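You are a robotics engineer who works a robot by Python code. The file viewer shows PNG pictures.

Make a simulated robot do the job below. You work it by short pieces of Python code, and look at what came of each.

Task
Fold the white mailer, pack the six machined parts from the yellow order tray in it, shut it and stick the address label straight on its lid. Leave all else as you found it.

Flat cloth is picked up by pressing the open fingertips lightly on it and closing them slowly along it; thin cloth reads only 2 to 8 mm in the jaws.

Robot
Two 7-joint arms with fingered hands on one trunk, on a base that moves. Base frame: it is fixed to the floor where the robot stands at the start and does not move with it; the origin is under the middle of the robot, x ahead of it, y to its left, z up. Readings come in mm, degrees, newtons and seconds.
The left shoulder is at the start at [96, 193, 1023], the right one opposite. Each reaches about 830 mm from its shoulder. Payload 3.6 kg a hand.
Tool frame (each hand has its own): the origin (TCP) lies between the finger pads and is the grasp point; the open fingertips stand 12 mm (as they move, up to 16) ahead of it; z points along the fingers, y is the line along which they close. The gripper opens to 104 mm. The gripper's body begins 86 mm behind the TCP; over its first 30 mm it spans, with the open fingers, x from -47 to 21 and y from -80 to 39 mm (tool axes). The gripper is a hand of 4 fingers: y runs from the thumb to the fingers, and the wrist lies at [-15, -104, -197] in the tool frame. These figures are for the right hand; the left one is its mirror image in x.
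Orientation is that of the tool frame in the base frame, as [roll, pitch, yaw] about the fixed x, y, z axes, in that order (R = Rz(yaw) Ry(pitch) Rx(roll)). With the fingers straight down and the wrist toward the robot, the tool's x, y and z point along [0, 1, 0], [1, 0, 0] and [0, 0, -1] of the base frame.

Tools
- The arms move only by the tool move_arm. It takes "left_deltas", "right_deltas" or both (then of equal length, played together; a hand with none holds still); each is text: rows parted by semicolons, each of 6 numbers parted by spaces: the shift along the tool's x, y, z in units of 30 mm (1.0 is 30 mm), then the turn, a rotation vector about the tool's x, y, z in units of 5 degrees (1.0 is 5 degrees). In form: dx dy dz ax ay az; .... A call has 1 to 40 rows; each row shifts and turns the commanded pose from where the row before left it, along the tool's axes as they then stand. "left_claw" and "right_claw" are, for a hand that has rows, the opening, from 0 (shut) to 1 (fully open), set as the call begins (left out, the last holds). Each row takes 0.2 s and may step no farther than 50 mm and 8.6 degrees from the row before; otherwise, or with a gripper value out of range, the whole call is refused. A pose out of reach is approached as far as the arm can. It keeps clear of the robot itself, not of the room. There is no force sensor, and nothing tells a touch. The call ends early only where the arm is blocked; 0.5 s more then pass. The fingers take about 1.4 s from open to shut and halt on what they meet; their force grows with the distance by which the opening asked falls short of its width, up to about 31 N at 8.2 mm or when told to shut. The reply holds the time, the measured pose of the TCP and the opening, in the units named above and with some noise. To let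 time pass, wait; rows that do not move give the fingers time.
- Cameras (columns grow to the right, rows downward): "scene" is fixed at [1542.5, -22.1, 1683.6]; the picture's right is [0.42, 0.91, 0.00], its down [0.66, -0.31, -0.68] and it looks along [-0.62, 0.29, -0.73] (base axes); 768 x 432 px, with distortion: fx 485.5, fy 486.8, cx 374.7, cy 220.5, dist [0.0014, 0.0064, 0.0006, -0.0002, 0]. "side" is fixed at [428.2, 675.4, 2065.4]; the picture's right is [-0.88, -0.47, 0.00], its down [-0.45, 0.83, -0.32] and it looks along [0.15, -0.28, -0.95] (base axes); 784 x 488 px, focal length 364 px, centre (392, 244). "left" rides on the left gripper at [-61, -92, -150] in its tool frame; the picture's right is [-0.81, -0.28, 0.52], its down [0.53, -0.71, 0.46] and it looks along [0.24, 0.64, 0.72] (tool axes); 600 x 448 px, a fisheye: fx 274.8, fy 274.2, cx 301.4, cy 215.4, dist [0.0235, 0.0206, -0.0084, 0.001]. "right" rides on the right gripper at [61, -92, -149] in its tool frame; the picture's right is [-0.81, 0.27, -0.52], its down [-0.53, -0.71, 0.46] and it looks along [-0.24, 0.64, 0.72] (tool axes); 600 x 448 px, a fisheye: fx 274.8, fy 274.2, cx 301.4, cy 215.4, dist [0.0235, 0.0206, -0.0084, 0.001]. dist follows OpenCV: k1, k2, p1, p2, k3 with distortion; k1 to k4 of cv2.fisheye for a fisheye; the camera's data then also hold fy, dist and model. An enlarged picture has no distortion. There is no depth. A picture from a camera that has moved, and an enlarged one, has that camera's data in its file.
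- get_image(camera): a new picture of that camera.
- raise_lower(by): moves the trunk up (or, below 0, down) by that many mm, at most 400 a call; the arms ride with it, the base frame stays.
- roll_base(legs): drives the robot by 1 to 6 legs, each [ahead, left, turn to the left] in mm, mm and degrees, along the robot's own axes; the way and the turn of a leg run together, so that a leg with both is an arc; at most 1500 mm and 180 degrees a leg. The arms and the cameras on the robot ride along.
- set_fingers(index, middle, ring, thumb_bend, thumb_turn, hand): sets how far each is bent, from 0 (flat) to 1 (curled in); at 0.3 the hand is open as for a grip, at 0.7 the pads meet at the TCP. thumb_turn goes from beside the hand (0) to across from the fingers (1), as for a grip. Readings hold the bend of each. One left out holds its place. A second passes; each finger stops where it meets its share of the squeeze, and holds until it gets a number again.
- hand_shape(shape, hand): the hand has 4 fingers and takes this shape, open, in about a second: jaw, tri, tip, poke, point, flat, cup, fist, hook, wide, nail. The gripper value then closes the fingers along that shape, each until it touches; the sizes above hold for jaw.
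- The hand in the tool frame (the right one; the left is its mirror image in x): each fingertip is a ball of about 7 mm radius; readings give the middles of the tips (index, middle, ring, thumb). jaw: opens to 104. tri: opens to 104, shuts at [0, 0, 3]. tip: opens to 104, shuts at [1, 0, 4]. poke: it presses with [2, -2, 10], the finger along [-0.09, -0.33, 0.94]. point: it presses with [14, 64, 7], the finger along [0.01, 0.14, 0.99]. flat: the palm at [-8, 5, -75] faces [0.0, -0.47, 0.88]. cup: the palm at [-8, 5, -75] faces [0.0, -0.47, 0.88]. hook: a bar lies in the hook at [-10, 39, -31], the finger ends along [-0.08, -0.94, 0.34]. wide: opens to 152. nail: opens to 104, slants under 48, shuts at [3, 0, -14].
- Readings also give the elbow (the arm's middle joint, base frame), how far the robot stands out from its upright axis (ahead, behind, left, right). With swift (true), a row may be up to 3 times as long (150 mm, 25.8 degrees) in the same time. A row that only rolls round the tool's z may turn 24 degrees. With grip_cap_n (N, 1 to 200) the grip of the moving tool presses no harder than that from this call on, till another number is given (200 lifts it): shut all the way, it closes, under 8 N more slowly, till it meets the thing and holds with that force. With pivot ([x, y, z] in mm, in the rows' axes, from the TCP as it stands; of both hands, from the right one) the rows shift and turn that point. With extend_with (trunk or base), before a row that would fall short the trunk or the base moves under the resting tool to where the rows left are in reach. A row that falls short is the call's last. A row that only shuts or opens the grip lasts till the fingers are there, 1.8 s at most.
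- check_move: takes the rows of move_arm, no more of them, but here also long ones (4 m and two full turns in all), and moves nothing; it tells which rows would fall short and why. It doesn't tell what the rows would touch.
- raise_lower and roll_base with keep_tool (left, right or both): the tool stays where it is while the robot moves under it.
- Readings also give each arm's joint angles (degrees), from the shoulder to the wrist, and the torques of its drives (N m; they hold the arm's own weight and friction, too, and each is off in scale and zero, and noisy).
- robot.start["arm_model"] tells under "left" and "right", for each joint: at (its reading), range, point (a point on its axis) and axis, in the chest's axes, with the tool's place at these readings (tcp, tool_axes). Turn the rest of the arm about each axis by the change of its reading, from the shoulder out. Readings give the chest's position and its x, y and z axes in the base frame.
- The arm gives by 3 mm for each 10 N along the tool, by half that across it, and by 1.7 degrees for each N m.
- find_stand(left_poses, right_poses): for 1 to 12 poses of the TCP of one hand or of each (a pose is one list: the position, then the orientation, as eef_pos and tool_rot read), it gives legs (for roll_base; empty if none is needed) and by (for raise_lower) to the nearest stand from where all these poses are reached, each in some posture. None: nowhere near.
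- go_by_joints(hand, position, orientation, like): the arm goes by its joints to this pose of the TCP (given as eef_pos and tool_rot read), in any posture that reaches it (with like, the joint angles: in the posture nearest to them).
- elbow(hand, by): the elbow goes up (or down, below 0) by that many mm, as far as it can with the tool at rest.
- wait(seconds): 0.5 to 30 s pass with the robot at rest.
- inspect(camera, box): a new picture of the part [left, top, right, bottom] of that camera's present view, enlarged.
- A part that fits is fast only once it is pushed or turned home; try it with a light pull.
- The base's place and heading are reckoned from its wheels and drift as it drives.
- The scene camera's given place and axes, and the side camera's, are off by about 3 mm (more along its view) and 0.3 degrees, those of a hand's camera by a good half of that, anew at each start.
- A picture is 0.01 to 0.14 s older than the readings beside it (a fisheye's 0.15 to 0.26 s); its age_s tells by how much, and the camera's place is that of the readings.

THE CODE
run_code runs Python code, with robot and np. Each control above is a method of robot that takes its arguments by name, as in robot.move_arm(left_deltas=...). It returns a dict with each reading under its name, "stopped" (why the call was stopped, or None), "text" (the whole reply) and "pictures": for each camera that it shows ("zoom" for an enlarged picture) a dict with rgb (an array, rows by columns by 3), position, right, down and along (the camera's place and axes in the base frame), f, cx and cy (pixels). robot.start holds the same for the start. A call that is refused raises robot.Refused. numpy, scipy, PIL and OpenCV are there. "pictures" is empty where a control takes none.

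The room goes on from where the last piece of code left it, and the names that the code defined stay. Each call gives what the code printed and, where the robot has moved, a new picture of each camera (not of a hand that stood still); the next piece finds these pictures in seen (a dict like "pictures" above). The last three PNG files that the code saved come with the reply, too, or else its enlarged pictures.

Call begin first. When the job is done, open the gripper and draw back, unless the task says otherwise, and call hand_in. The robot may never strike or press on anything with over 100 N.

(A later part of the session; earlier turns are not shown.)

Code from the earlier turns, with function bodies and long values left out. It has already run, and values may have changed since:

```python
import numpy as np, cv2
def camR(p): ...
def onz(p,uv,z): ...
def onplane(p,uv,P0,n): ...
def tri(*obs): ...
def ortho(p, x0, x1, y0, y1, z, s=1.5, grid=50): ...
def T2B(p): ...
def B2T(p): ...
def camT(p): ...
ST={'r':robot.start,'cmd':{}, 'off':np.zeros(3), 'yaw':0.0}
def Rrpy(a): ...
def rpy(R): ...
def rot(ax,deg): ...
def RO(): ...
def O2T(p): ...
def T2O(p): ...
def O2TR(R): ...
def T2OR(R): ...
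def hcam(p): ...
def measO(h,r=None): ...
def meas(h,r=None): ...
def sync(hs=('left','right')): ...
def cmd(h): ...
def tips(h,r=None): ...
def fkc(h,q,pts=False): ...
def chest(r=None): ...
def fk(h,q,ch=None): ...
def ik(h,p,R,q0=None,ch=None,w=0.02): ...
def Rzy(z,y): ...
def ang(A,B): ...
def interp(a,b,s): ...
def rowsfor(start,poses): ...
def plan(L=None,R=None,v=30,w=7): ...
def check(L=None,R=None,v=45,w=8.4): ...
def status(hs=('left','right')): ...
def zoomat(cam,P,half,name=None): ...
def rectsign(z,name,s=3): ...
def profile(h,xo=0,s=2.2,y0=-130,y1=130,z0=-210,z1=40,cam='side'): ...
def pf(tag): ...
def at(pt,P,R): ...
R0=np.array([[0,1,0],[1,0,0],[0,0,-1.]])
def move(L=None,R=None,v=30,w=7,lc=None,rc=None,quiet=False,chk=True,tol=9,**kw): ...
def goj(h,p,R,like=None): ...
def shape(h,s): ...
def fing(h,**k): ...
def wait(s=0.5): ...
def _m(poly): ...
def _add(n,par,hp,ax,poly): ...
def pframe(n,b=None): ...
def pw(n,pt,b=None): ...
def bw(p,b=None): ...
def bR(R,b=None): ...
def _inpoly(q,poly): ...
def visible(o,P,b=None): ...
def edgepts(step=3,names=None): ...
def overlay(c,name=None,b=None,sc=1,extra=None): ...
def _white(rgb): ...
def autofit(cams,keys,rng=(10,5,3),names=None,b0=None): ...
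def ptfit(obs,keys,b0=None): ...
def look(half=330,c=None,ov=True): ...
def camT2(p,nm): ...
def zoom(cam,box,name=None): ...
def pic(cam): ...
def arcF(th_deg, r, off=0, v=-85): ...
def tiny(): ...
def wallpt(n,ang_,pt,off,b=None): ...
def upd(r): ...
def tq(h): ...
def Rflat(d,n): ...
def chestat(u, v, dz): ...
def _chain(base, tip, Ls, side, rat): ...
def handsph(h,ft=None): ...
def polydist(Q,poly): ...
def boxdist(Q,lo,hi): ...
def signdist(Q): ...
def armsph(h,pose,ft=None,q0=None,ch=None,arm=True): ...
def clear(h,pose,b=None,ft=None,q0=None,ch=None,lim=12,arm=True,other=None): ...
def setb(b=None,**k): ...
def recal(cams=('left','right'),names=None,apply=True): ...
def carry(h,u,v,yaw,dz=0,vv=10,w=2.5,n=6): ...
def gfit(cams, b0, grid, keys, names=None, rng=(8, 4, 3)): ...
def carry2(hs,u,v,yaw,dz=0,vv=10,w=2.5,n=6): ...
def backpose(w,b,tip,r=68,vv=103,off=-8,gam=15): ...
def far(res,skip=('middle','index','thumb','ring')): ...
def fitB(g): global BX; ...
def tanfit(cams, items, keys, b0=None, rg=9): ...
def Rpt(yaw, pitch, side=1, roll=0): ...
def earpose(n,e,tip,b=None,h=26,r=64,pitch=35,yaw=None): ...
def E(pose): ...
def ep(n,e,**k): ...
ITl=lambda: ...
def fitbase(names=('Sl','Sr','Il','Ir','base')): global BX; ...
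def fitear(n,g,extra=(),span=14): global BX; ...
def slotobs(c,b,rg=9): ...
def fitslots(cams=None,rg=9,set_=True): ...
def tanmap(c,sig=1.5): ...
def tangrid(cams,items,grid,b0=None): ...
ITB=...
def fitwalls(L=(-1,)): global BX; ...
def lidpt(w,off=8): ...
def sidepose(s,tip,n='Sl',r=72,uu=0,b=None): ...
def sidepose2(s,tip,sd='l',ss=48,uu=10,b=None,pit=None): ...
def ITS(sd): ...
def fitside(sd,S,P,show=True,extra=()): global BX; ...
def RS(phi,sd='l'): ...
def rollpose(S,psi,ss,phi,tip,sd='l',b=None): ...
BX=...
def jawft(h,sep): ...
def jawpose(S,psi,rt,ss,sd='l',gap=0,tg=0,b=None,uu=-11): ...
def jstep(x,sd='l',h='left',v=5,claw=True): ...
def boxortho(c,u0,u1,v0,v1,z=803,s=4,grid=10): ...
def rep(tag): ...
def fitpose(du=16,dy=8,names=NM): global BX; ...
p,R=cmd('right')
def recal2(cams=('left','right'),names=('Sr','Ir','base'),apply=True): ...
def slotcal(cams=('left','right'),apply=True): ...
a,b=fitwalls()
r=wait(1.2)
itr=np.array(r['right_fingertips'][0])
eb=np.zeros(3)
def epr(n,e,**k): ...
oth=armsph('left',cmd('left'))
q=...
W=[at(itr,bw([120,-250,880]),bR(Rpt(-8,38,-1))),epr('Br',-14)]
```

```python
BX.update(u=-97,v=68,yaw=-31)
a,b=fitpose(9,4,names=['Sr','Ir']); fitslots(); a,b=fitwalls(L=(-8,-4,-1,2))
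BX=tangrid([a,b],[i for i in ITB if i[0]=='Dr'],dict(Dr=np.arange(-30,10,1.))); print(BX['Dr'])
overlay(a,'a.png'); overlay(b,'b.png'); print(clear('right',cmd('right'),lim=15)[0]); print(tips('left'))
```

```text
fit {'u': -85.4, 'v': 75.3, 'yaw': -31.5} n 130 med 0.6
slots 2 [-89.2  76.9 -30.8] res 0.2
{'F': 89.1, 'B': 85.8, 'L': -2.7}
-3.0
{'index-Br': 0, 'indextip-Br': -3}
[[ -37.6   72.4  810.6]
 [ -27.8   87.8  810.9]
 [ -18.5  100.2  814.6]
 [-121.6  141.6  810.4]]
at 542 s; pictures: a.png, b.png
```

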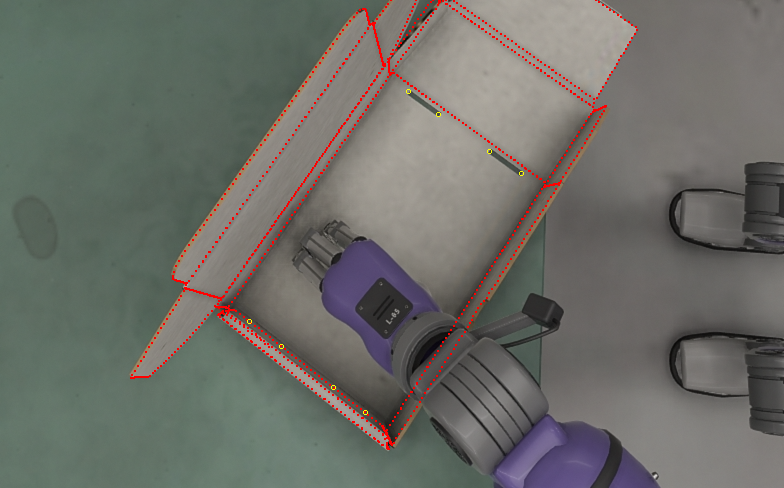

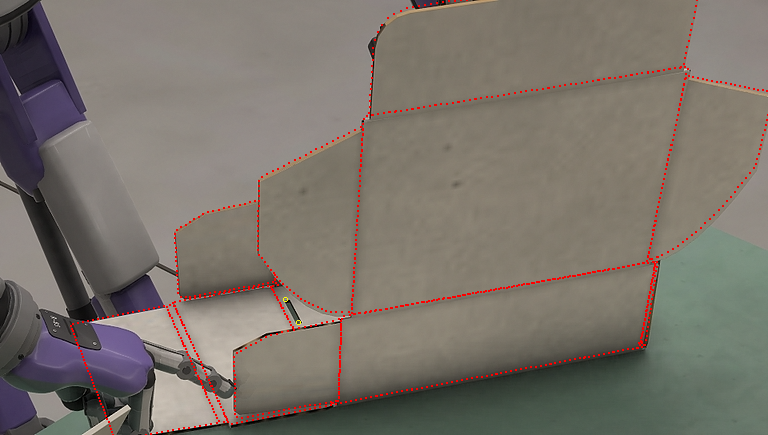

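```python
BX.update(Dr=-2,L=-2)
p,R=cmd('right'); d=R@np.array([0,0.73,0.685])
move(R=(p-d*60,R),v=15,quiet=True)
p,R=cmd('left'); move(L=[(p+[0,0,18],R),(bw([-4,8,825]),bR(R0))],v=15,quiet=True)
move(L=(bw([-4,8,803]),bR(R0)),v=4,tol=15); print(tips('left')[:,2],tq('left'))
fitslots()
ps=epr('Br',-16); d=ps[1]@np.array([0,0.73,0.685])
print(clear('right',(ps[0]-d*55,ps[1]),lim=15)[0],clear('right',ps,lim=15)[0])
move(R=[(ps[0]-d*55,ps[1]),ps],v=15)
move(R=[epr('Br',e,b=setb(B=w)) for e,w in ((0,86),(8,89),(18,91),(30,91),(45,91),(60,91),(75,91),(90,90))],v=5)
fitslots(); ITB=[i for i in ITB if i[0] not in('Br','Bl')]; fitwalls(L=(-2,)); a,b=fitear('Br',90); overlay(a,'a.png');
```

```text
left t=546 p [-87.   86.1 813.6] err [ 1.5  0.3 10.6] 1.0deg w 89.4 q [59, 17, -51, 88, 27, -63, 18] elb [-379.  355.  984.]
[810.4 811.5 814.3 809.7] [ 7.7  2.3  1.1 -0.7 -0.2 -0.8 -0.1]
slots 2 [-88.1  76.7 -29.9] res 0.3
{} {}
right t=548 p [-106.6 -226.7  803. ] err [-1.7 -0.2 -1.2] 0.3deg w 48.7 q [52, 37, -11, 62, 80, -81, -80] elb [-417. -288. 1012.]
right t=556 p [-191.5 -122.7  805.9] err [-1.   1.2 -0.4] 0.2deg w 55.5 q [22, 36, -5, 108, 60, -65, -36] elb [-543. -287.  963.]
slots seen 1
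{'F': 89.4, 'B': 84.7, 'L': -1.0}
Br 83.0
at 557 s; pictures: scene, right, left, side, a.png
```

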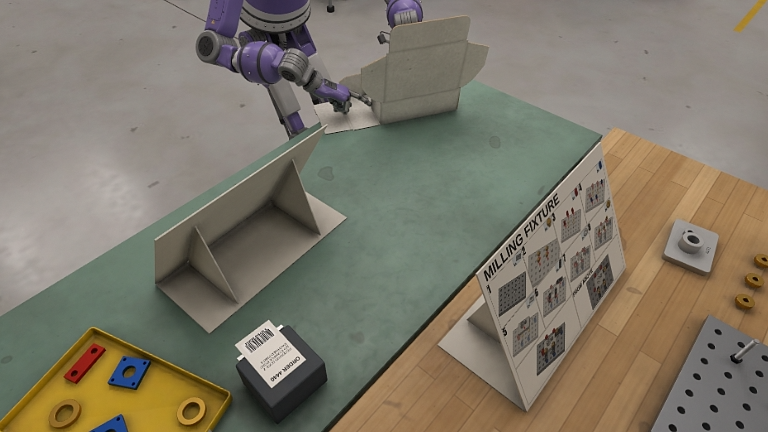

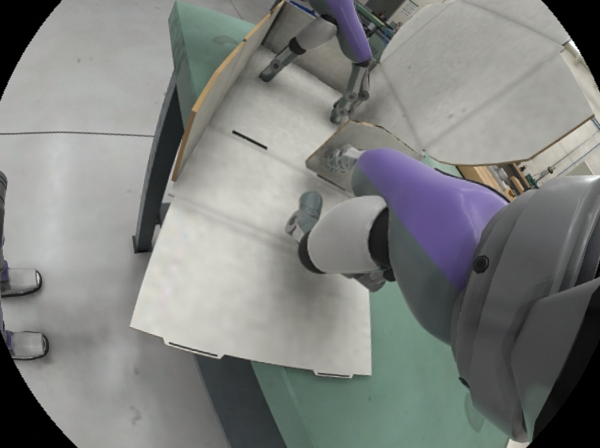

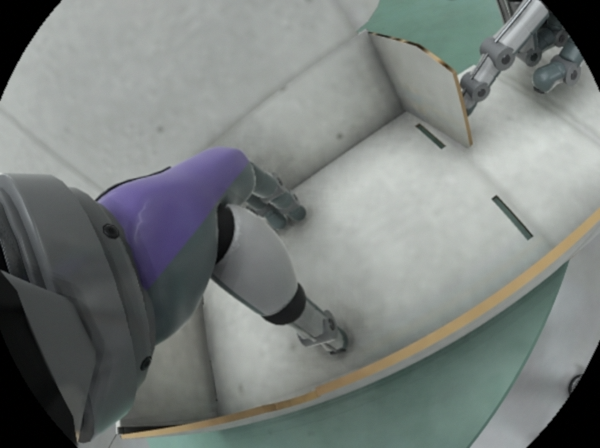

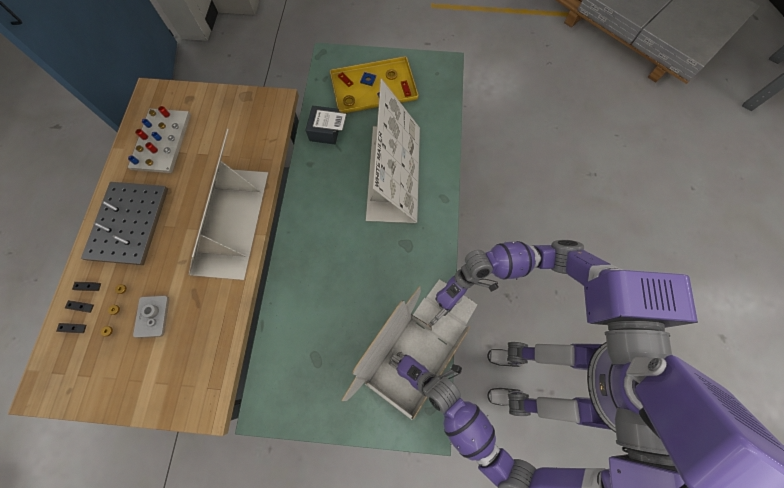

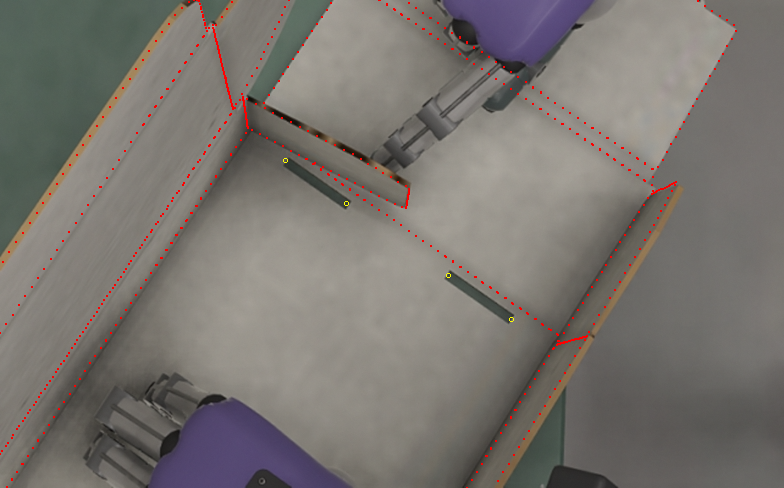

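```python
fitslots(cams=[zoomat('left',bw([0,-121,803]),90)],set_=False); print(ST['r']['right_fingertips'][0])
itr=np.array(ST['r']['right_fingertips'][0])
move(R=[epr('Br',e,b=setb(B=86)) for e in (98,110,122,133)],v=5)
a,b=fitear('Br',131); overlay(a,'a.png')
move(R=[epr('Br',e,b=setb(B=86)) for e in (120,100,80,62)],v=6)
fitslots(); fitwalls(L=(-2,)); a,b=fitear('Br',88); overlay(a,'b.png'); print(ST['r']['right_fingertips'][0])
```

```text
slots 2 [-88.1  79.7 -29.7] res 0.3
[22.7, 100.5, -33.0]
right t=560 p [-164.8  -95.5  795.3] err [-1.3 -0.8 -1.4] 0.3deg w 48.6 q [25, 28, -8, 107, 46, -64, -26] elb [-525. -251.  947.]
Br 128.9
right t=565 p [-176.3 -175.6  797.8] err [-1.1 -1.2  1.2] 0.1deg w 48.6 q [28, 40, -5, 95, 73, -68, -53] elb [-521. -302.  981.]
slots seen 1
{'F': 89.4, 'B': 84.7, 'L': -1.0}
Br 93.8
[11.7, 93.9, -21.9]
at 565 s; pictures: scene, right, left, side, a.png, b.png
```

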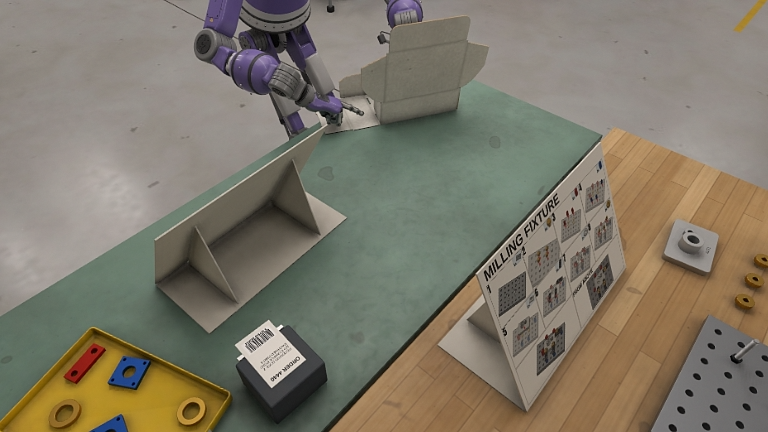

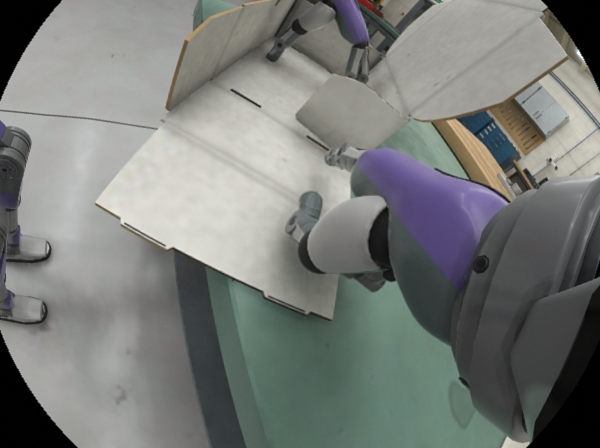

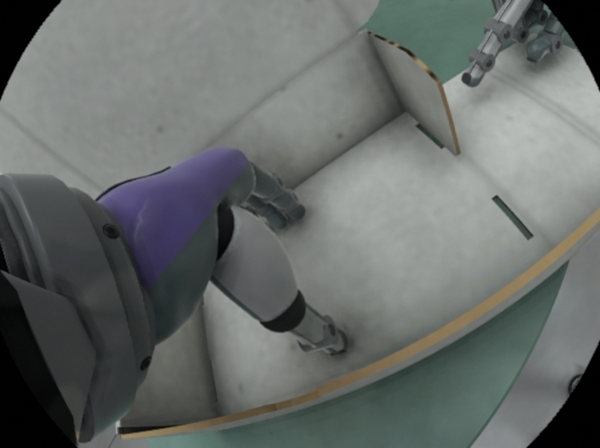

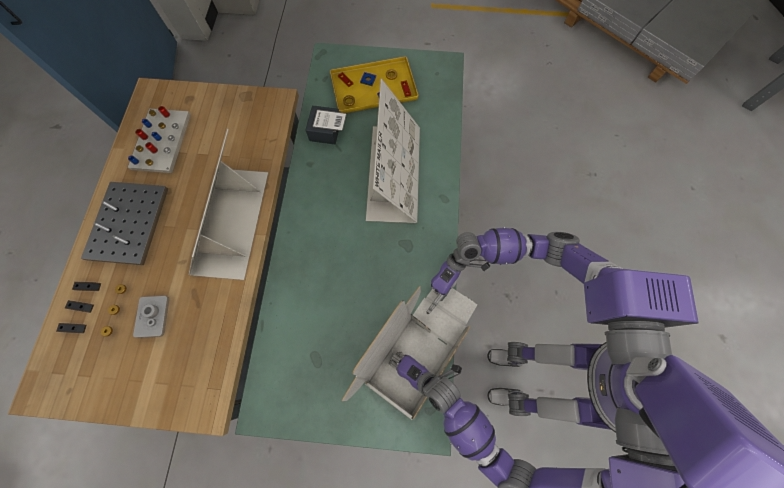

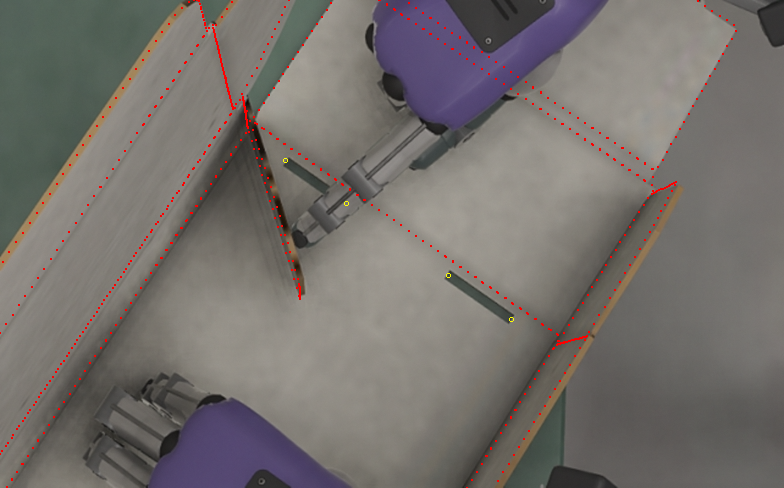

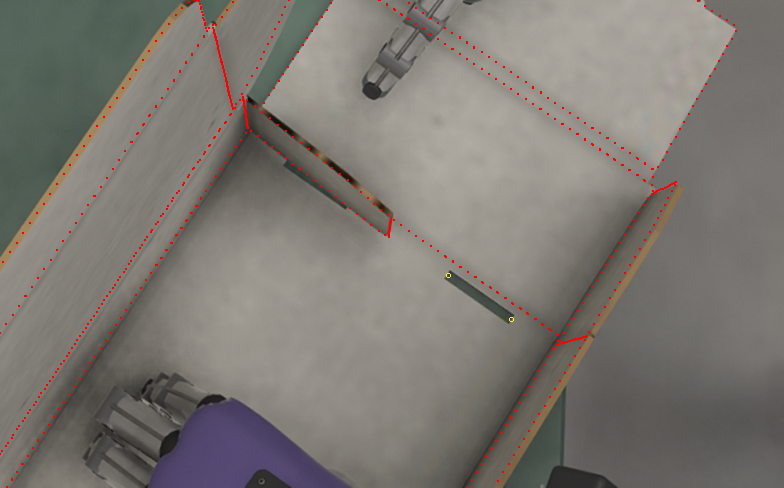

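```python
import inspect
itr=np.array(ST['r']['right_fingertips'][0]); print(itr,eb)
a=zoomat('side',bw([0,-60,860]),300); b=zoomat('scene',bw([0,-60,880]),260)
overlay(a,'a.png'); overlay(b,'b.png'); status()
```

```text
[ 11.7  93.9 -21.9] [0. 0. 0.]
left t=565 p [-87.   85.8 812.5] err [ 1.5 -0.1  9.5] 0.8deg w 89.6 q [60, 17, -51, 88, 26, -63, 18] elb [-376.  355.  982.]
right t=565 p [-176.3 -175.6  797.8] err [-1.1 -1.2  1.2] 0.1deg w 48.6 q [28, 40, -5, 95, 73, -68, -53] elb [-521. -302.  981.]
at 565 s; pictures: a.png, b.png
```

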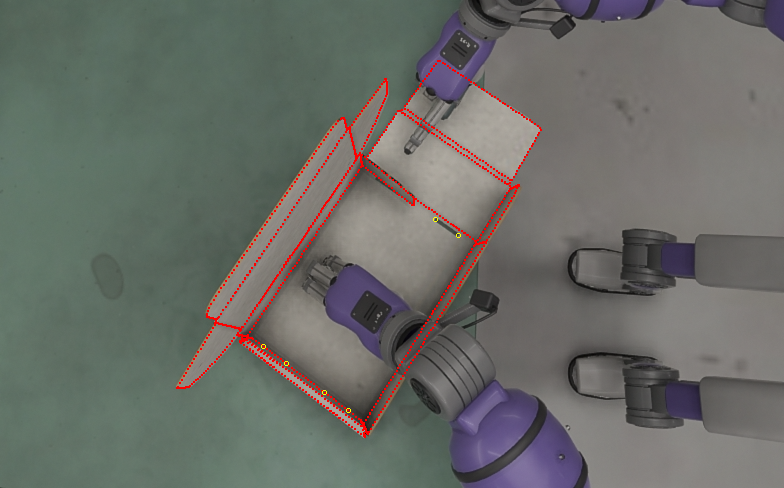

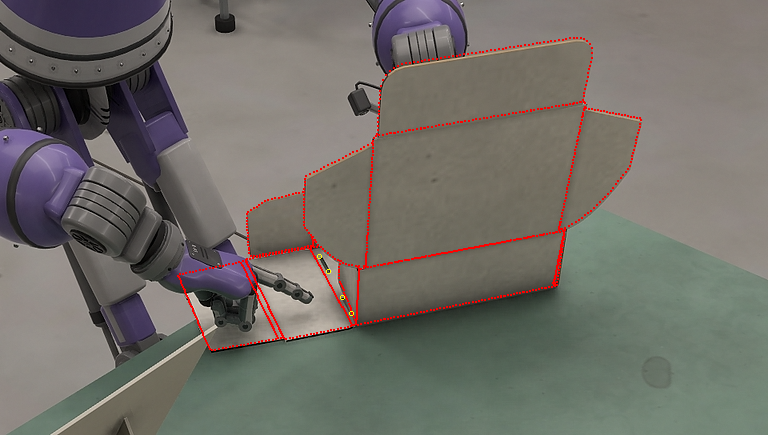

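```python
def loc(p,b=None):
    b=b or BX; return (np.array(p)-[b['u'],b['v'],0])@rot('z',b['yaw'])
p,R=cmd('right'); print('tip box',loc(p+R@itr))
P1=(p+bR(np.eye(3))@[0,-85,10],R)
P2=at(itr,bw([-105,-240,850]),bR(Rpt(8,38,-1)))
path=[P1,P2]+[epr('Fr',e) for e in (-14,0,15,30,45,60,75,90,102,114,125,134)]
es=[0,0,0,0,15,30,45,60,75,90,102,114,125,134]
q=None; oth=armsph('left',cmd('left'))
for ps,e in zip(path,es):
    r,q,er=clear('right',ps,b=setb(Fr=e),q0=q,other=oth); print(e,loc(ps[0]+ps[1]@itr),r,q.round(),round(er,1))
cur=cmd('right')
for a_,b_ in ((P1,P2),(P2,path[2])):
    for s in (.25,.5,.75): print(s,clear('right',interp(a_,b_,s))[0])
print(check(R=path)[:300])
```

```text
tip box [  45.3 -168.9  826.9]
0 [  45.3 -253.9  836.9] {} [ 17.  45.   8.  95.  82. -71. -63.] 0.0
0 [-105. -240.  850.] {} [-13.  32.  20. 129.  69. -68. -50.] 0.0
0 [-109.7 -183.3  834.7] {} [ -4.  28.   9. 129.  57. -69. -44.] 0.0
0 [ -94.5 -187.6  834.9] {'index-Fr': 1, 'indextip-Fr': 2} [ -2.  29.  10. 126.  59. -69. -44.] 0.0
15 [ -77.6 -188.   835.1] {'index-Fr': 3, 'indextip-Fr': 2} [  0.  30.  10. 124.  60. -70. -45.] 0.0
30 [ -61.2 -184.   835.2] {'index-Fr': 4, 'indextip-Fr': 2} [  4.  30.   9. 121.  61. -71. -44.] 0.0
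45 [ -46.4 -175.9  835.4] {'index-Fr': 6, 'indextip-Fr': 2} [  7.  30.   8. 119.  60. -71. -44.] 0.0
60 [ -34.1 -164.3  835.5] {'index-Fr': 7, 'indextip-Fr': 2} [ 11.  30.   6. 117.  59. -72. -43.] 0.0
75 [ -25.3 -149.8  835.6] {'index-Fr': 7, 'indextip-Fr': 2} [ 14.  29.   4. 115.  57. -72. -42.] 0.0
90 [ -20.5 -133.6  835.7] {'index-Fr': 7, 'indextip-Fr': 2} [ 17.  27.   1. 114.  55. -72. -40.] 0.0
102 [ -19.9 -120.1  835.7] {'index-Fr': 7, 'indextip-Fr': 2} [ 19.  26.  -0. 113.  53. -73. -39.] 0.0
114 [ -22.  -106.7  835.7] {'index-Fr': 6, 'indextip-Fr': 2} [ 20.  25.  -2. 113.  51. -73. -38.] 0.0
125 [-26.4 -95.1 835.6] {'index-Fr': 6, 'indextip-Fr': 2} [ 21.  24.  -4. 113.  49. -73. -36.] 0.0
134 [-31.6 -86.3 835.6] {'index-Fr': 5, 'indextip-Fr': 2} [ 21.  23.  -5. 114.  48. -73. -35.] 0.0
0.25 {}
0.5 {}
0.75 {}
0.25 {}
0.5 {}
0.75 {}
every row is in reach
right fingertips at the last pose, as now bent (base frame): [[343.0, 554.0, 835.0], [333.0, 448.0, 861.0], [347.0, 441.0, 866.0], [319.0, 495.0, 834.0]]
at 565 s; pictures: scene, side
```

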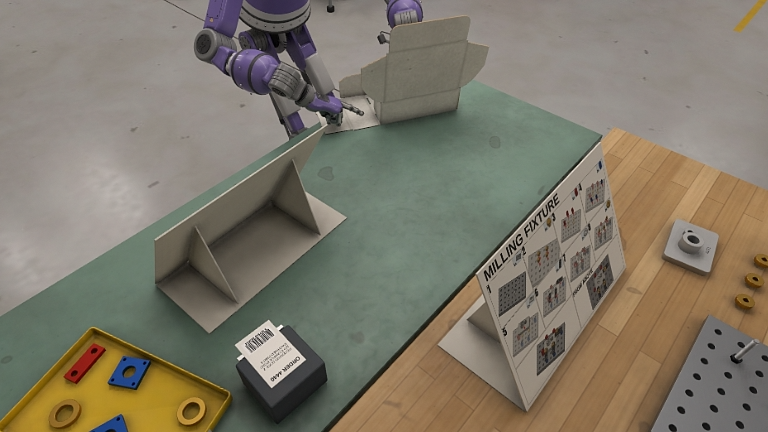

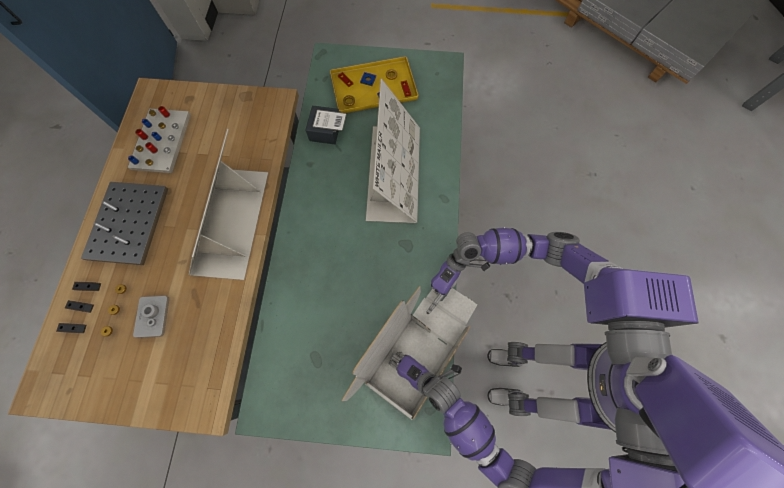

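```python
move(R=[P1,P2],v=22); move(R=[epr('Fr',-14)],v=12)
a=zoomat('side',bw([-50,-150,850]),150); overlay(a,'a.png',extra=tips('right')[:1]); overlay(pic('right'),'b.png')
```

```text
right t=568 p [-346.6 -158.2  819.2] err [-0.9  0.3 -0.5] 0.3deg w 48.6 q [-15, 38, 18, 129, 70, -62, -47] elb [-697. -304. 1012.]
right t=569 p [-321.3 -107.4  803.7] err [ 0.3 -0.5 -0.7] 0.2deg w 48.6 q [-5, 34, 6, 129, 58, -63, -40] elb [-662. -281.  981.]
at 569 s; pictures: scene, right, side, a.png, b.png
```

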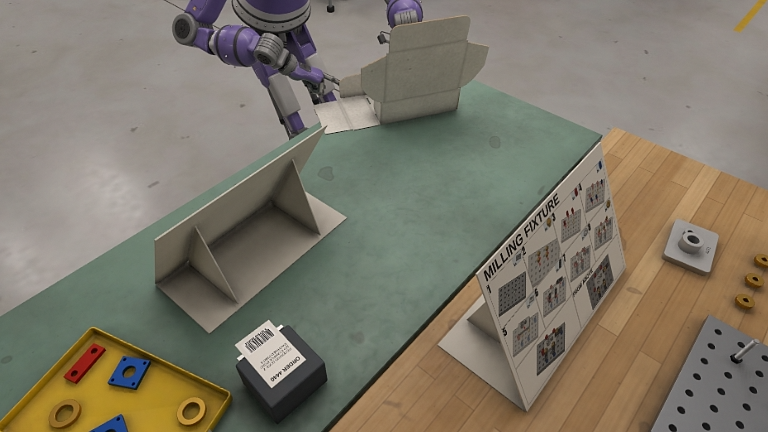

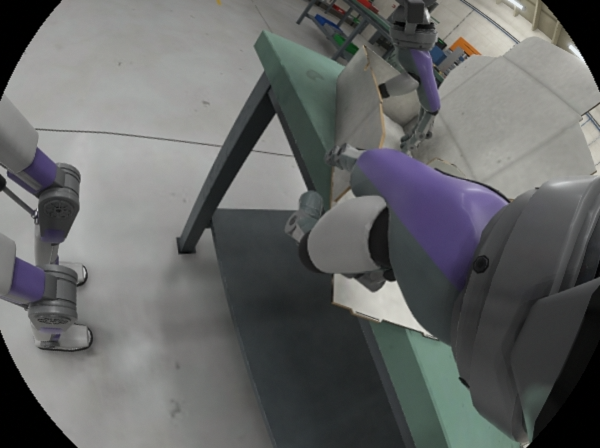

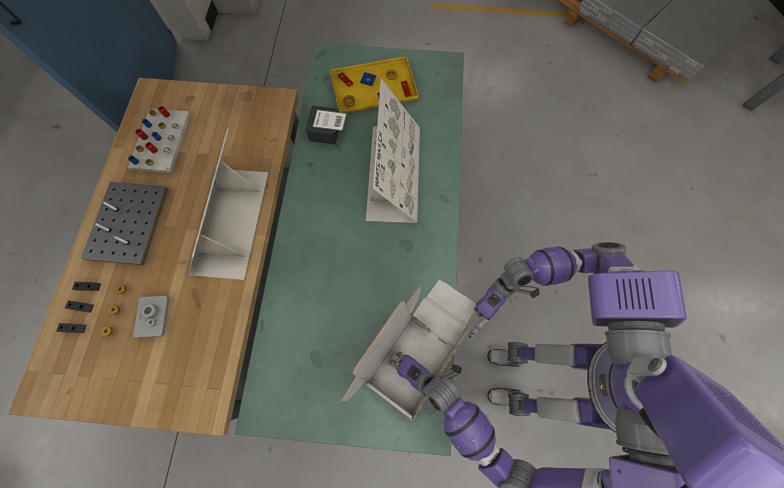

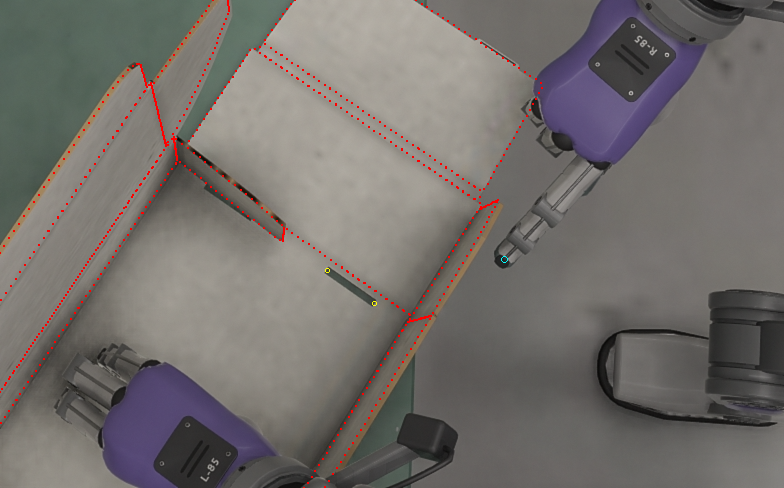

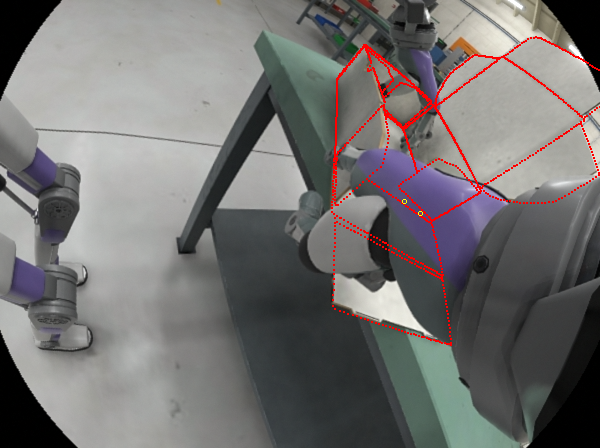

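```python
move(R=[epr('Fr',e) for e in (0,15,30,45,60,75,90)],v=5)
BX['Fr']=90
a=zoomat('side',bw([-20,-130,850]),150); overlay(a,'a.png',extra=tips('right')[:1])
move(R=[epr('Fr',e) for e in (102,114,124,130)],v=5)
BX['Fr']=130
a=zoomat('side',bw([-20,-130,850]),150); overlay(a,'b.png',extra=tips('right')[:1])
move(R=[epr('Fr',e) for e in (120,100,80,62)],v=7)
a,b=fitear('Fr',88); overlay(a,'c.png')
```

```text
right t=576 p [-223.6 -106.   805.2] err [-1.3  0.7 -0.2] 0.4deg w 50.2 q [17, 34, -4, 114, 58, -66, -36] elb [-571. -278.  957.]
right t=580 p [-209.2  -64.1  805. ] err [-1.3  0.5 -0.3] 0.2deg w 50.8 q [21, 29, -9, 114, 51, -68, -32] elb [-547. -249.  945.]
right t=583 p [-247.4 -125.9  803.6] err [-1.   0.2 -1.7] 0.4deg w 49.3 q [10, 36, 1, 117, 61, -65, -40] elb [-595. -287.  966.]
Fr 89.2
at 583 s; pictures: scene, right, side, a.png, b.png, c.png
```

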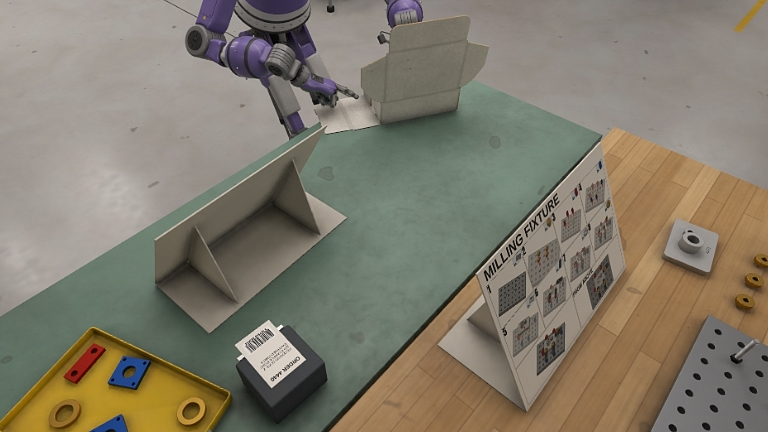

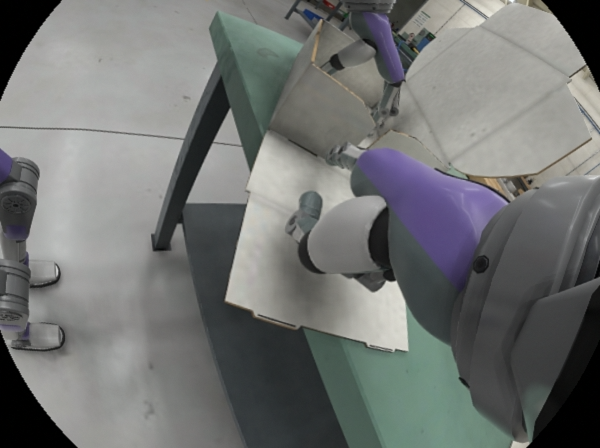

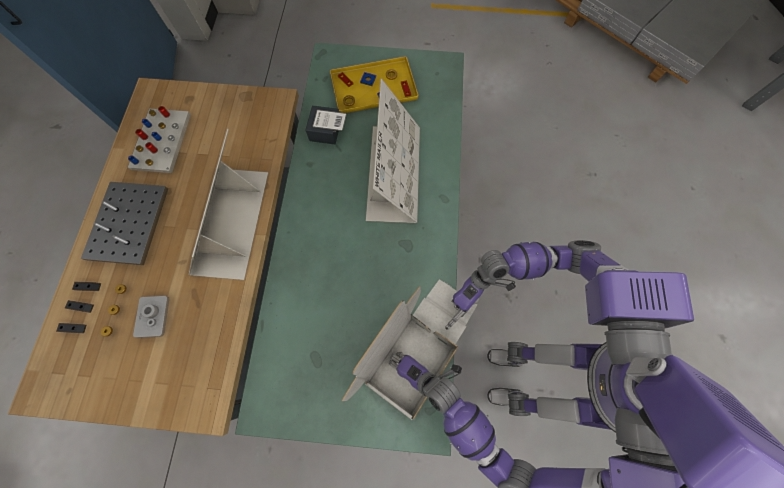

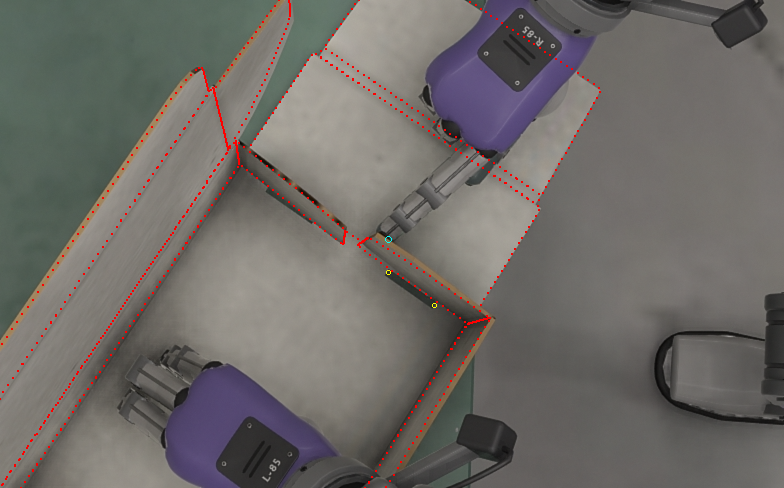

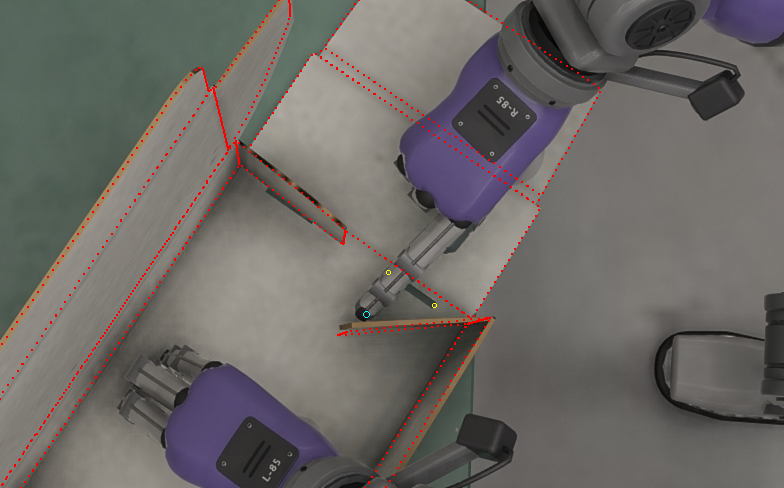

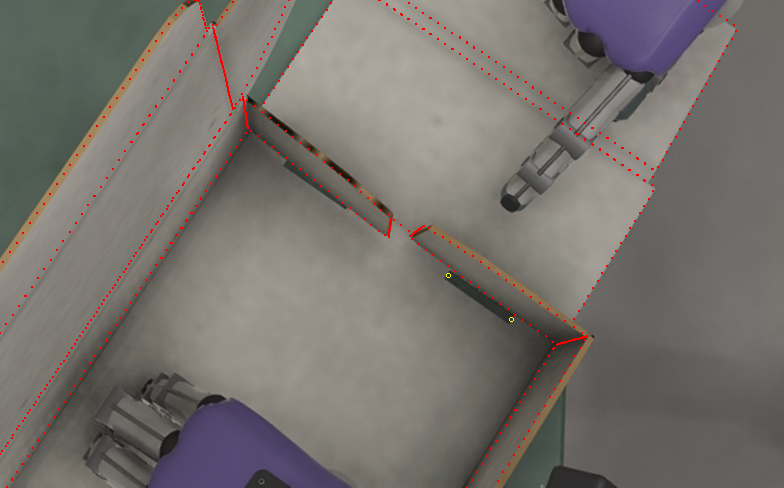

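```python
p,R=cmd('right')
Ra=bR(Rpt(0,-12,-1))
U=-50
Q=[(p+bR(np.eye(3))@[0,-120,25],R), at(itr,bw([U,-330,850]),bR(Rpt(0,10,-1))), at(itr,bw([U,-322,810]),Ra), at(itr,bw([U,-318,776]),Ra), at(itr,bw([U,-264,776]),Ra)]
q=None; oth=armsph('left',cmd('left'))
for ps in Q:
    r,q,er=clear('right',ps,q0=q,other=oth,lim=20); print(loc(ps[0]+ps[1]@itr),r,q.round(),round(er,1))
for s in (0,8,17,30,45,57,68,78,87):
    uu=np.interp(s,[0,30,68],[U,U,-25])
    ps,bb=sidepose2(s,itr,'r',uu=U)
    r,q,er=clear('right',ps,b=bb,q0=q,other=oth,lim=20); print(s,loc(ps[0]+ps[1]@itr),r,q.round(),round(er,1))
print(check(R=Q)[:200]); tiny()
```

```text
[ -32.7 -282.5  860.6] {} [ -5.  38.  26. 117.  78. -72. -55.] 0.0
[ -50. -330.  850.] {} [  4.  27.  33.  83. 103. -89. -99.] 0.0
[ -50. -322.  810.] {'indextip-Ir': 20} [  26.   25.   29.   35.  106. -106. -128.] 0.0
[ -50. -318.  776.] {} [  36.   28.   25.   11.  101. -106. -143.] 8.9
[ -50. -264.  776.] {'index-Ir': 12, 'indextip-Ir': 15} [  40.   24.   23.    9.  100. -103. -144.] 0.0
0 [ -50. -264.  793.] {'index-Ir': -5, 'indextip-Ir': -2} [  44.   25.   23.    3.   99. -106. -146.] 3.9
8 [ -50.  -264.1  817.2] {'index-Ir': -1, 'indextip-Ir': 0} [  45.   26.   22.    3.  100. -109. -144.] 20.2
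17 [ -50.  -258.7  844. ] {'index-Ir': 3, 'indextip-Ir': 0} [  47.   27.   20.    3.  100. -111. -142.] 38.8
30 [ -50.  -245.   874.2] {'index-Ir': 7, 'indextip-Ir': 1} [  50.   27.   18.    3.  101. -113. -139.] 61.4
45 [ -50.  -220.7  903.8] {'index-Ir': 11, 'indextip-Ir': 1} [  54.   27.   14.    3.  101. -114. -135.] 87.1
57 [ -50.  -195.8  921.8] {'index-Ir': 13, 'indextip-Ir': 1} [  58.   26.    9.    3.  102. -113. -131.] 107.9
68 [ -50.  -170.2  933. ] {'index-Ir': 15, 'indextip-Ir': 1} [  62.   25.    3.    3.  103. -111. -128.] 123.4
78 [ -50.  -145.5  938.4] {'index-Ir': 16, 'indextip-Ir': 2} [  66.   24.   -3.    3.  104. -108. -124.] 134.1
87 [ -50.  -122.7  939.3] {'index-Ir': 17, 'indextip-Ir': 2} [  69.   22.  -10.    3.  106. -106. -120.] 140.9
right hand would fall short: row 11 (row 11: the arm is stretched; short by 18.0 mm and 0.0 degrees; another posture of the arm reaches the last pose; with extend_with the robot looks for a place from
at 583 s; pictures: scene, side, t.png
```

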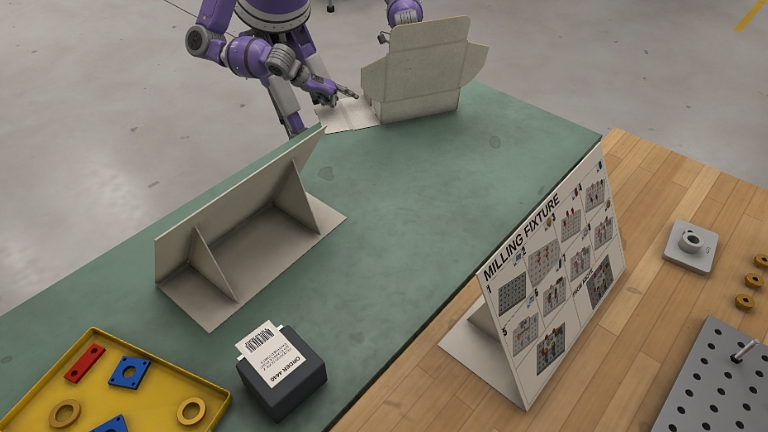

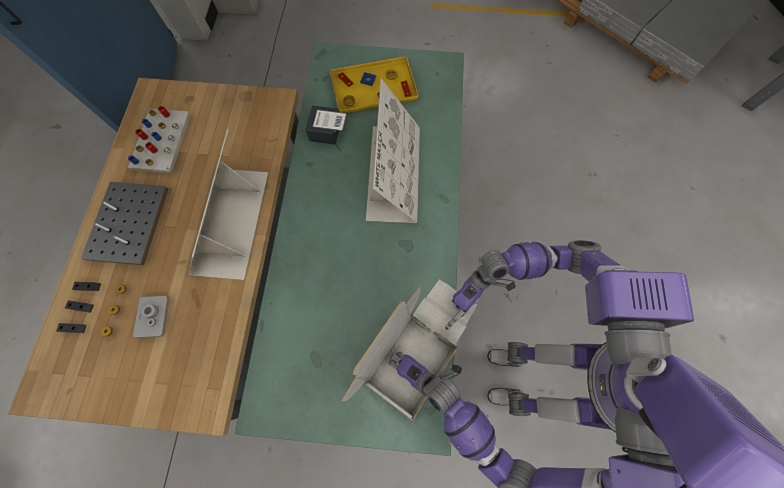

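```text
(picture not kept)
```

```python
c0,C0=chest(); print(c0)
qn=np.array([27,40,0,90,80,-70,-60.])
def sp3(s,yaw=0,uu=-50,ss=48,pit=None):
    ps=np.interp(s,[0,17,60,90],[0,6,10,12.5]); bb=setb(Sr=s,Tr=ps,Ir=ps)
    pit=np.interp(s,[-20,0,40,90],[-12,-14,-8,10]) if pit is None else pit
    return at(itr,pw('Ir',(uu,-(216+ss),-10),bb),bR(Rpt(yaw,pit,-1))),bb
for dz in (-60,-120,-180):
  for yaw in (0,15):
    ch=(c0+[0,0,dz],C0); q=qn; print('dz',dz,'yaw',yaw, 'left',ik('left',*cmd('left'),ch=ch)[0].round())
    Ra=bR(Rpt(yaw,-12,-1))
    for ps,bb in [(at(itr,bw([U,-318,776]),Ra),BX)]+[sp3(s,yaw) for s in (0,30,57,87)]:
        r,q,er=clear('right',ps,b=bb,q0=qn,ch=ch,lim=10); print('  ',r,q.round(),round(er,1))
```

```text
[-589.9   87.8 1226.8]
dz -60 yaw 0 left [ 63.  18. -49.  94.  30. -72.  20.]
   {} [  19.   24.   27.   50.  113. -101. -120.] 0.0
   {'index-Ir': -5, 'indextip-Ir': -2} [  18.   19.   25.   61.  114.  -95. -114.] 0.0
   {'index-Ir': 7, 'indextip-Ir': 1} [  9.  19.  27.  90. 113. -85. -94.] 0.0
   {'indextip-Ir': 1} [  8.  23.  22. 108. 106. -74. -77.] 0.0
   {'indextip-Ir': 2} [ 15.  31.   9. 119.  90. -64. -55.] 0.0
dz -60 yaw 15 left [ 63.  18. -49.  94.  30. -72.  20.]
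   {} [   8.   14.   36.   66.  115.  -90. -116.] 0.0
   {'index-Ir': -5, 'indextip-Ir': -2} [   8.    9.   32.   75.  114.  -83. -113.] 0.0
   {'index-Ir': 7, 'indextip-Ir': 1} [  0.   9.  32. 102. 110. -73. -94.] 0.0
   {'indextip-Ir': 1} [ -2.  15.  25. 120.  98. -61. -73.] 0.0
   {'indextip-Ir': 2} [  5.  22.  13. 132.  72. -57. -43.] 0.0
dz -120 yaw 0 left [ 68.  18. -47.  99.  33. -80.  21.]
   {} [  11.   22.   32.   71.  117.  -97. -106.] 0.0
   {'index-Ir': -5, 'indextip-Ir': -2} [  12.   18.   28.   79.  116.  -91. -102.] 0.0
   {'index-Ir': 7, 'indextip-Ir': 1} [  7.  20.  30. 102. 114. -82. -83.] 0.0
   {'indextip-Ir': 1} [  9.  26.  25. 117. 106. -73. -65.] 0.0
   {'indextip-Ir': 2} [ 19.  35.  12. 125.  90. -67. -43.] 0.0
dz -120 yaw 15 left [ 68.  18. -47.  99.  33. -80.  21.]
   {} [   3.   12.   39.   84.  116.  -86. -104.] 0.0
   {'index-Ir': -5, 'indextip-Ir': -2} [   3.    8.   34.   91.  114.  -79. -102.] 0.0
   {'index-Ir': 7, 'indextip-Ir': 1} [ -1.  11.  34. 114. 109. -71. -82.] 0.0
   {'indextip-Ir': 1} [ -1.  18.  29. 129.  96. -61. -60.] 0.0
   {'indextip-Ir': 2} [ 11.  24.  16. 139.  70. -65. -30.] 0.0
dz -180 yaw 0 left [ 74.  17. -45. 102.  37. -88.  23.]
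   {} [  7.  22.  36.  86. 119. -95. -94.] 0.0
   {'index-Ir': -5, 'indextip-Ir': -2} [  9.  19.  31.  93. 117. -88. -91.] 0.0
   {'index-Ir': 7, 'indextip-Ir': 1} [  8.  23.  33. 111. 115. -81. -72.] 0.0
   {'indextip-Ir': 1} [ 12.  30.  29. 123. 107. -73. -54.] 0.0
   {'indextip-Ir': 2} [ 26.  39.  13. 129.  92. -69. -32.] 0.0
dz -180 yaw 15 left [ 74.  17. -45. 102.  37. -88.  23.]
   {} [ -0.  12.  42.  98. 117. -84. -93.] 0.0
   {'index-Ir': -5, 'indextip-Ir': -2} [  1.   9.  36. 104. 114. -76. -91.] 0.0
   {'index-Ir': 7, 'indextip-Ir': 1} [ -1.  13.  38. 123. 108. -69. -70.] 0.0
   {'indextip-Ir': 1} [  3.  21.  33. 137.  94. -64. -46.] 0.0
   {'indextip-Ir': 2} [ 20.  29.  18. 143.  71. -71. -17.] 1.6
at 583 s; pictures: none, as the robot has not moved
```

```python
ch=(c0+[0,0,-90],C0)
Lp=(bw([-4,45,812]),bR(R0)); r,ql,er=clear('left',Lp,ch=ch); print('left',r,ql.round(),er)
oth=armsph('left',Lp,ch=ch)
q=qn
SEQ=[(58,90,58,54,10,12),(58,90,58,54,3,2),(74,90,58,54,3,0),(89,92,58,54,2,0),(90,108,56,54,0,0),(90,124,52,54,0,0),(90,135,48,54,0,0),(90,146,43,54,0,0),(90,157,37,54,0,0),(90,166,33,54,0,0),(90,180,33,50,0,0)]
for x in SEQ:
    S,psi,rt,ss,gap,tg=x; ps,sep,bb=jawpose(S,psi,rt,ss,'r',gap=gap,tg=tg)
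    r,q,er=clear('right',ps,b=bb,ft=jawft('right',sep),q0=q,ch=ch,other=oth,lim=8); print(x[:2],'sep %.0f'%sep,loc(ps[0]),r,q.round(),round(er,1))
```

```text
left {'indextip-base': -1, 'middletip-base': -1, 'ringtip-base': 2, 'thumbtip-base': -2, 'indextip-table': 1, 'middletip-table': 1, 'ringtip-table': 4, 'thumbtip-table': 0} [ 67.  21. -46.  95.  35. -75.  18.] 0.0023062459746402055
(58, 90) sep 93 [ -11.  -159.6  884.5] {} [ 21.  15.  16. 105. 111. -69. -76.] 0.0
(58, 90) sep 80 [ -11.  -153.4  884.2] {'thumbtip-Sr': 3, 'indextip-Ir': 4, 'middletip-Ir': 3, 'ringtip-Ir': 7} [ 21.  15.  15. 105. 109. -69. -76.] 0.0
(74, 90) sep 79 [ -11.  -129.1  888.4] {'thumb-Sr': 7, 'thumbtip-Sr': 1, 'thumb-Tr': 8, 'indextip-Ir': 4, 'middletip-Ir': 3, 'ringtip-Ir': 7} [ 26.  21.   8. 113.  91. -66. -57.] 0.0
(89, 92) sep 78 [ -11.  -106.6  884.4] {'thumbtip-Fr': 5, 'thumb-Sr': 7, 'thumbtip-Sr': 1, 'thumb-Tr': 7, 'indextip-Ir': 3, 'middletip-Ir': 2, 'ringtip-Ir': 6} [ 36.  24.  -1. 116.  73. -73. -38.] 0.0
(90, 108) sep 72 [ -11.  -104.1  874.5] {'thumbtip-Fr': 4, 'thumb-Sr': 4, 'thumbtip-Sr': 1, 'thumb-Tr': 4, 'indextip-Ir': 1, 'middletip-Ir': 0, 'ringtip-Ir': 4} [ 43.  25.  -8. 115.  64. -81. -29.] 0.0
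(90, 124) sep 65 [ -11.  -105.3  864.9] {'thumbtip-Fr': 4, 'thumb-Sr': 4, 'thumbtip-Sr': 1, 'thumb-Tr': 6, 'indextip-Ir': 1, 'middletip-Ir': 0, 'ringtip-Ir': 3} [ 48.  26. -14. 114.  60. -87. -24.] 0.0
(90, 135) sep 60 [ -11.  -107.4  858.2] {'thumb-Fr': 8, 'thumbtip-Fr': 4, 'thumb-Sr': 5, 'thumbtip-Sr': 1, 'thumb-Tr': 6, 'indextip-Ir': 1, 'middletip-Ir': 0, 'ringtip-Ir': 3} [ 51.  26. -16. 113.  58. -90. -22.] 0.0
(90, 146) sep 53 [ -11.  -110.4  851.4] {'thumbtip-Fr': 4, 'thumb-Sr': 5, 'thumbtip-Sr': 1, 'thumb-Tr': 6, 'indextip-Ir': 1, 'middletip-Ir': 1, 'ringtip-Ir': 3} [ 52.  26. -18. 112.  56. -92. -22.] 0.0
(90, 157) sep 45 [ -11.  -114.4  844.9] {'thumbtip-Fr': 4, 'thumb-Sr': 6, 'thumbtip-Sr': 1, 'indextip-Ir': 1, 'middletip-Ir': 1, 'ringtip-Ir': 2} [ 51.  26. -19. 112.  56. -93. -22.] 0.0
(90, 166) sep 37 [ -11.  -118.1  840.6] {'thumbtip-Fr': 4, 'thumb-Sr': 8, 'thumbtip-Sr': 1, 'index-Ir': 8, 'indextip-Ir': 1, 'middletip-Ir': 1, 'ringtip-Ir': 2} [ 51.  26. -19. 111.  56. -93. -22.] 0.0
(90, 180) sep 25 [ -11.  -124.3  840.3] {'indextip-Fr': 4, 'middletip-Fr': 5, 'thumbtip-Fr': 4, 'middle-Br': 5, 'middletip-Br': 1, 'ringtip-Br': -1, 'indextip-Sr': 8, 'middletip-Sr': 8, 'ringtip-Sr': 8, 'thumbtip-Sr': 1, 'index-Ir': 5, 'indextip-Ir': 1, 'middle-Ir': 6, 'middletip-Ir': 1, 'ringtip-Ir': 1, 'thumbtip-Ir': 7} [ 52.  27. -19. 112.  55. -94. -21.] 0.0
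at 583 s; pictures: none, as the robot has not moved
```

```python
move(R=[Q[0]],v=20)
move(L=[(bw([-4,8,835]),bR(R0)),(bw([-4,45,835]),bR(R0))],v=12)
upd(robot.raise_lower(by=-90,keep_tool='both')); status()
print(ST['r']['text'][:300]); print(chest()[0])
fitslots()
a=zoomat('side',bw([0,-60,860]),300); overlay(a,'a.png',extra=np.vstack([tips('right')[:1],tips('left')]))
```

```text
right t=585 p [-306.4 -231.   829.6] err [-0.3 -0.9 -0.7] 0.4deg w 49.3 q [-8, 42, 25, 117, 81, -67, -55] elb [-660. -323. 1014.]
left t=587 p [-69.2 117.8 833.9] err [-0.   0.1 -1.1] 0.2deg w 91.2 q [62, 20, -48, 89, 32, -66, 16] elb [-372.  369.  993.]
left t=589 p [-67.9 118.  836.7] err [1.3 0.3 1.7] 0.3deg w 91.2 q [74, 21, -44, 102, 35, -82, 19] elb [-337.  379.  922.]
right t=589 p [-306.  -230.   831.3] err [0.2 0.2 1. ] 0.3deg w 49.3 q [-8, 47, 41, 129, 89, -74, -44] elb [-657. -345.  957.]
time: 589.2
left_eef_pos: [388.4, 681.4, 836.7]
left_tool_rot: [179.7, 0.1, 83.0]
left_grip_width: 91.2
left_shape: jaw
left_bend: [0.34, 0.35, 0.35, 0.35, 0.98]
left_fingertips: [[-5.7, 52.5, 3.6], [11.2, 53.4, 4.2], [28.1, 52.6, 0.3], [-0.6, -53.6, 3.5]]
left_joint angles: [73.9, 21.3, -43.5, 102.
[-568.2   88.2 1137.1]
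slots seen 0
at 589 s; pictures: scene, right, left, side, a.png
```

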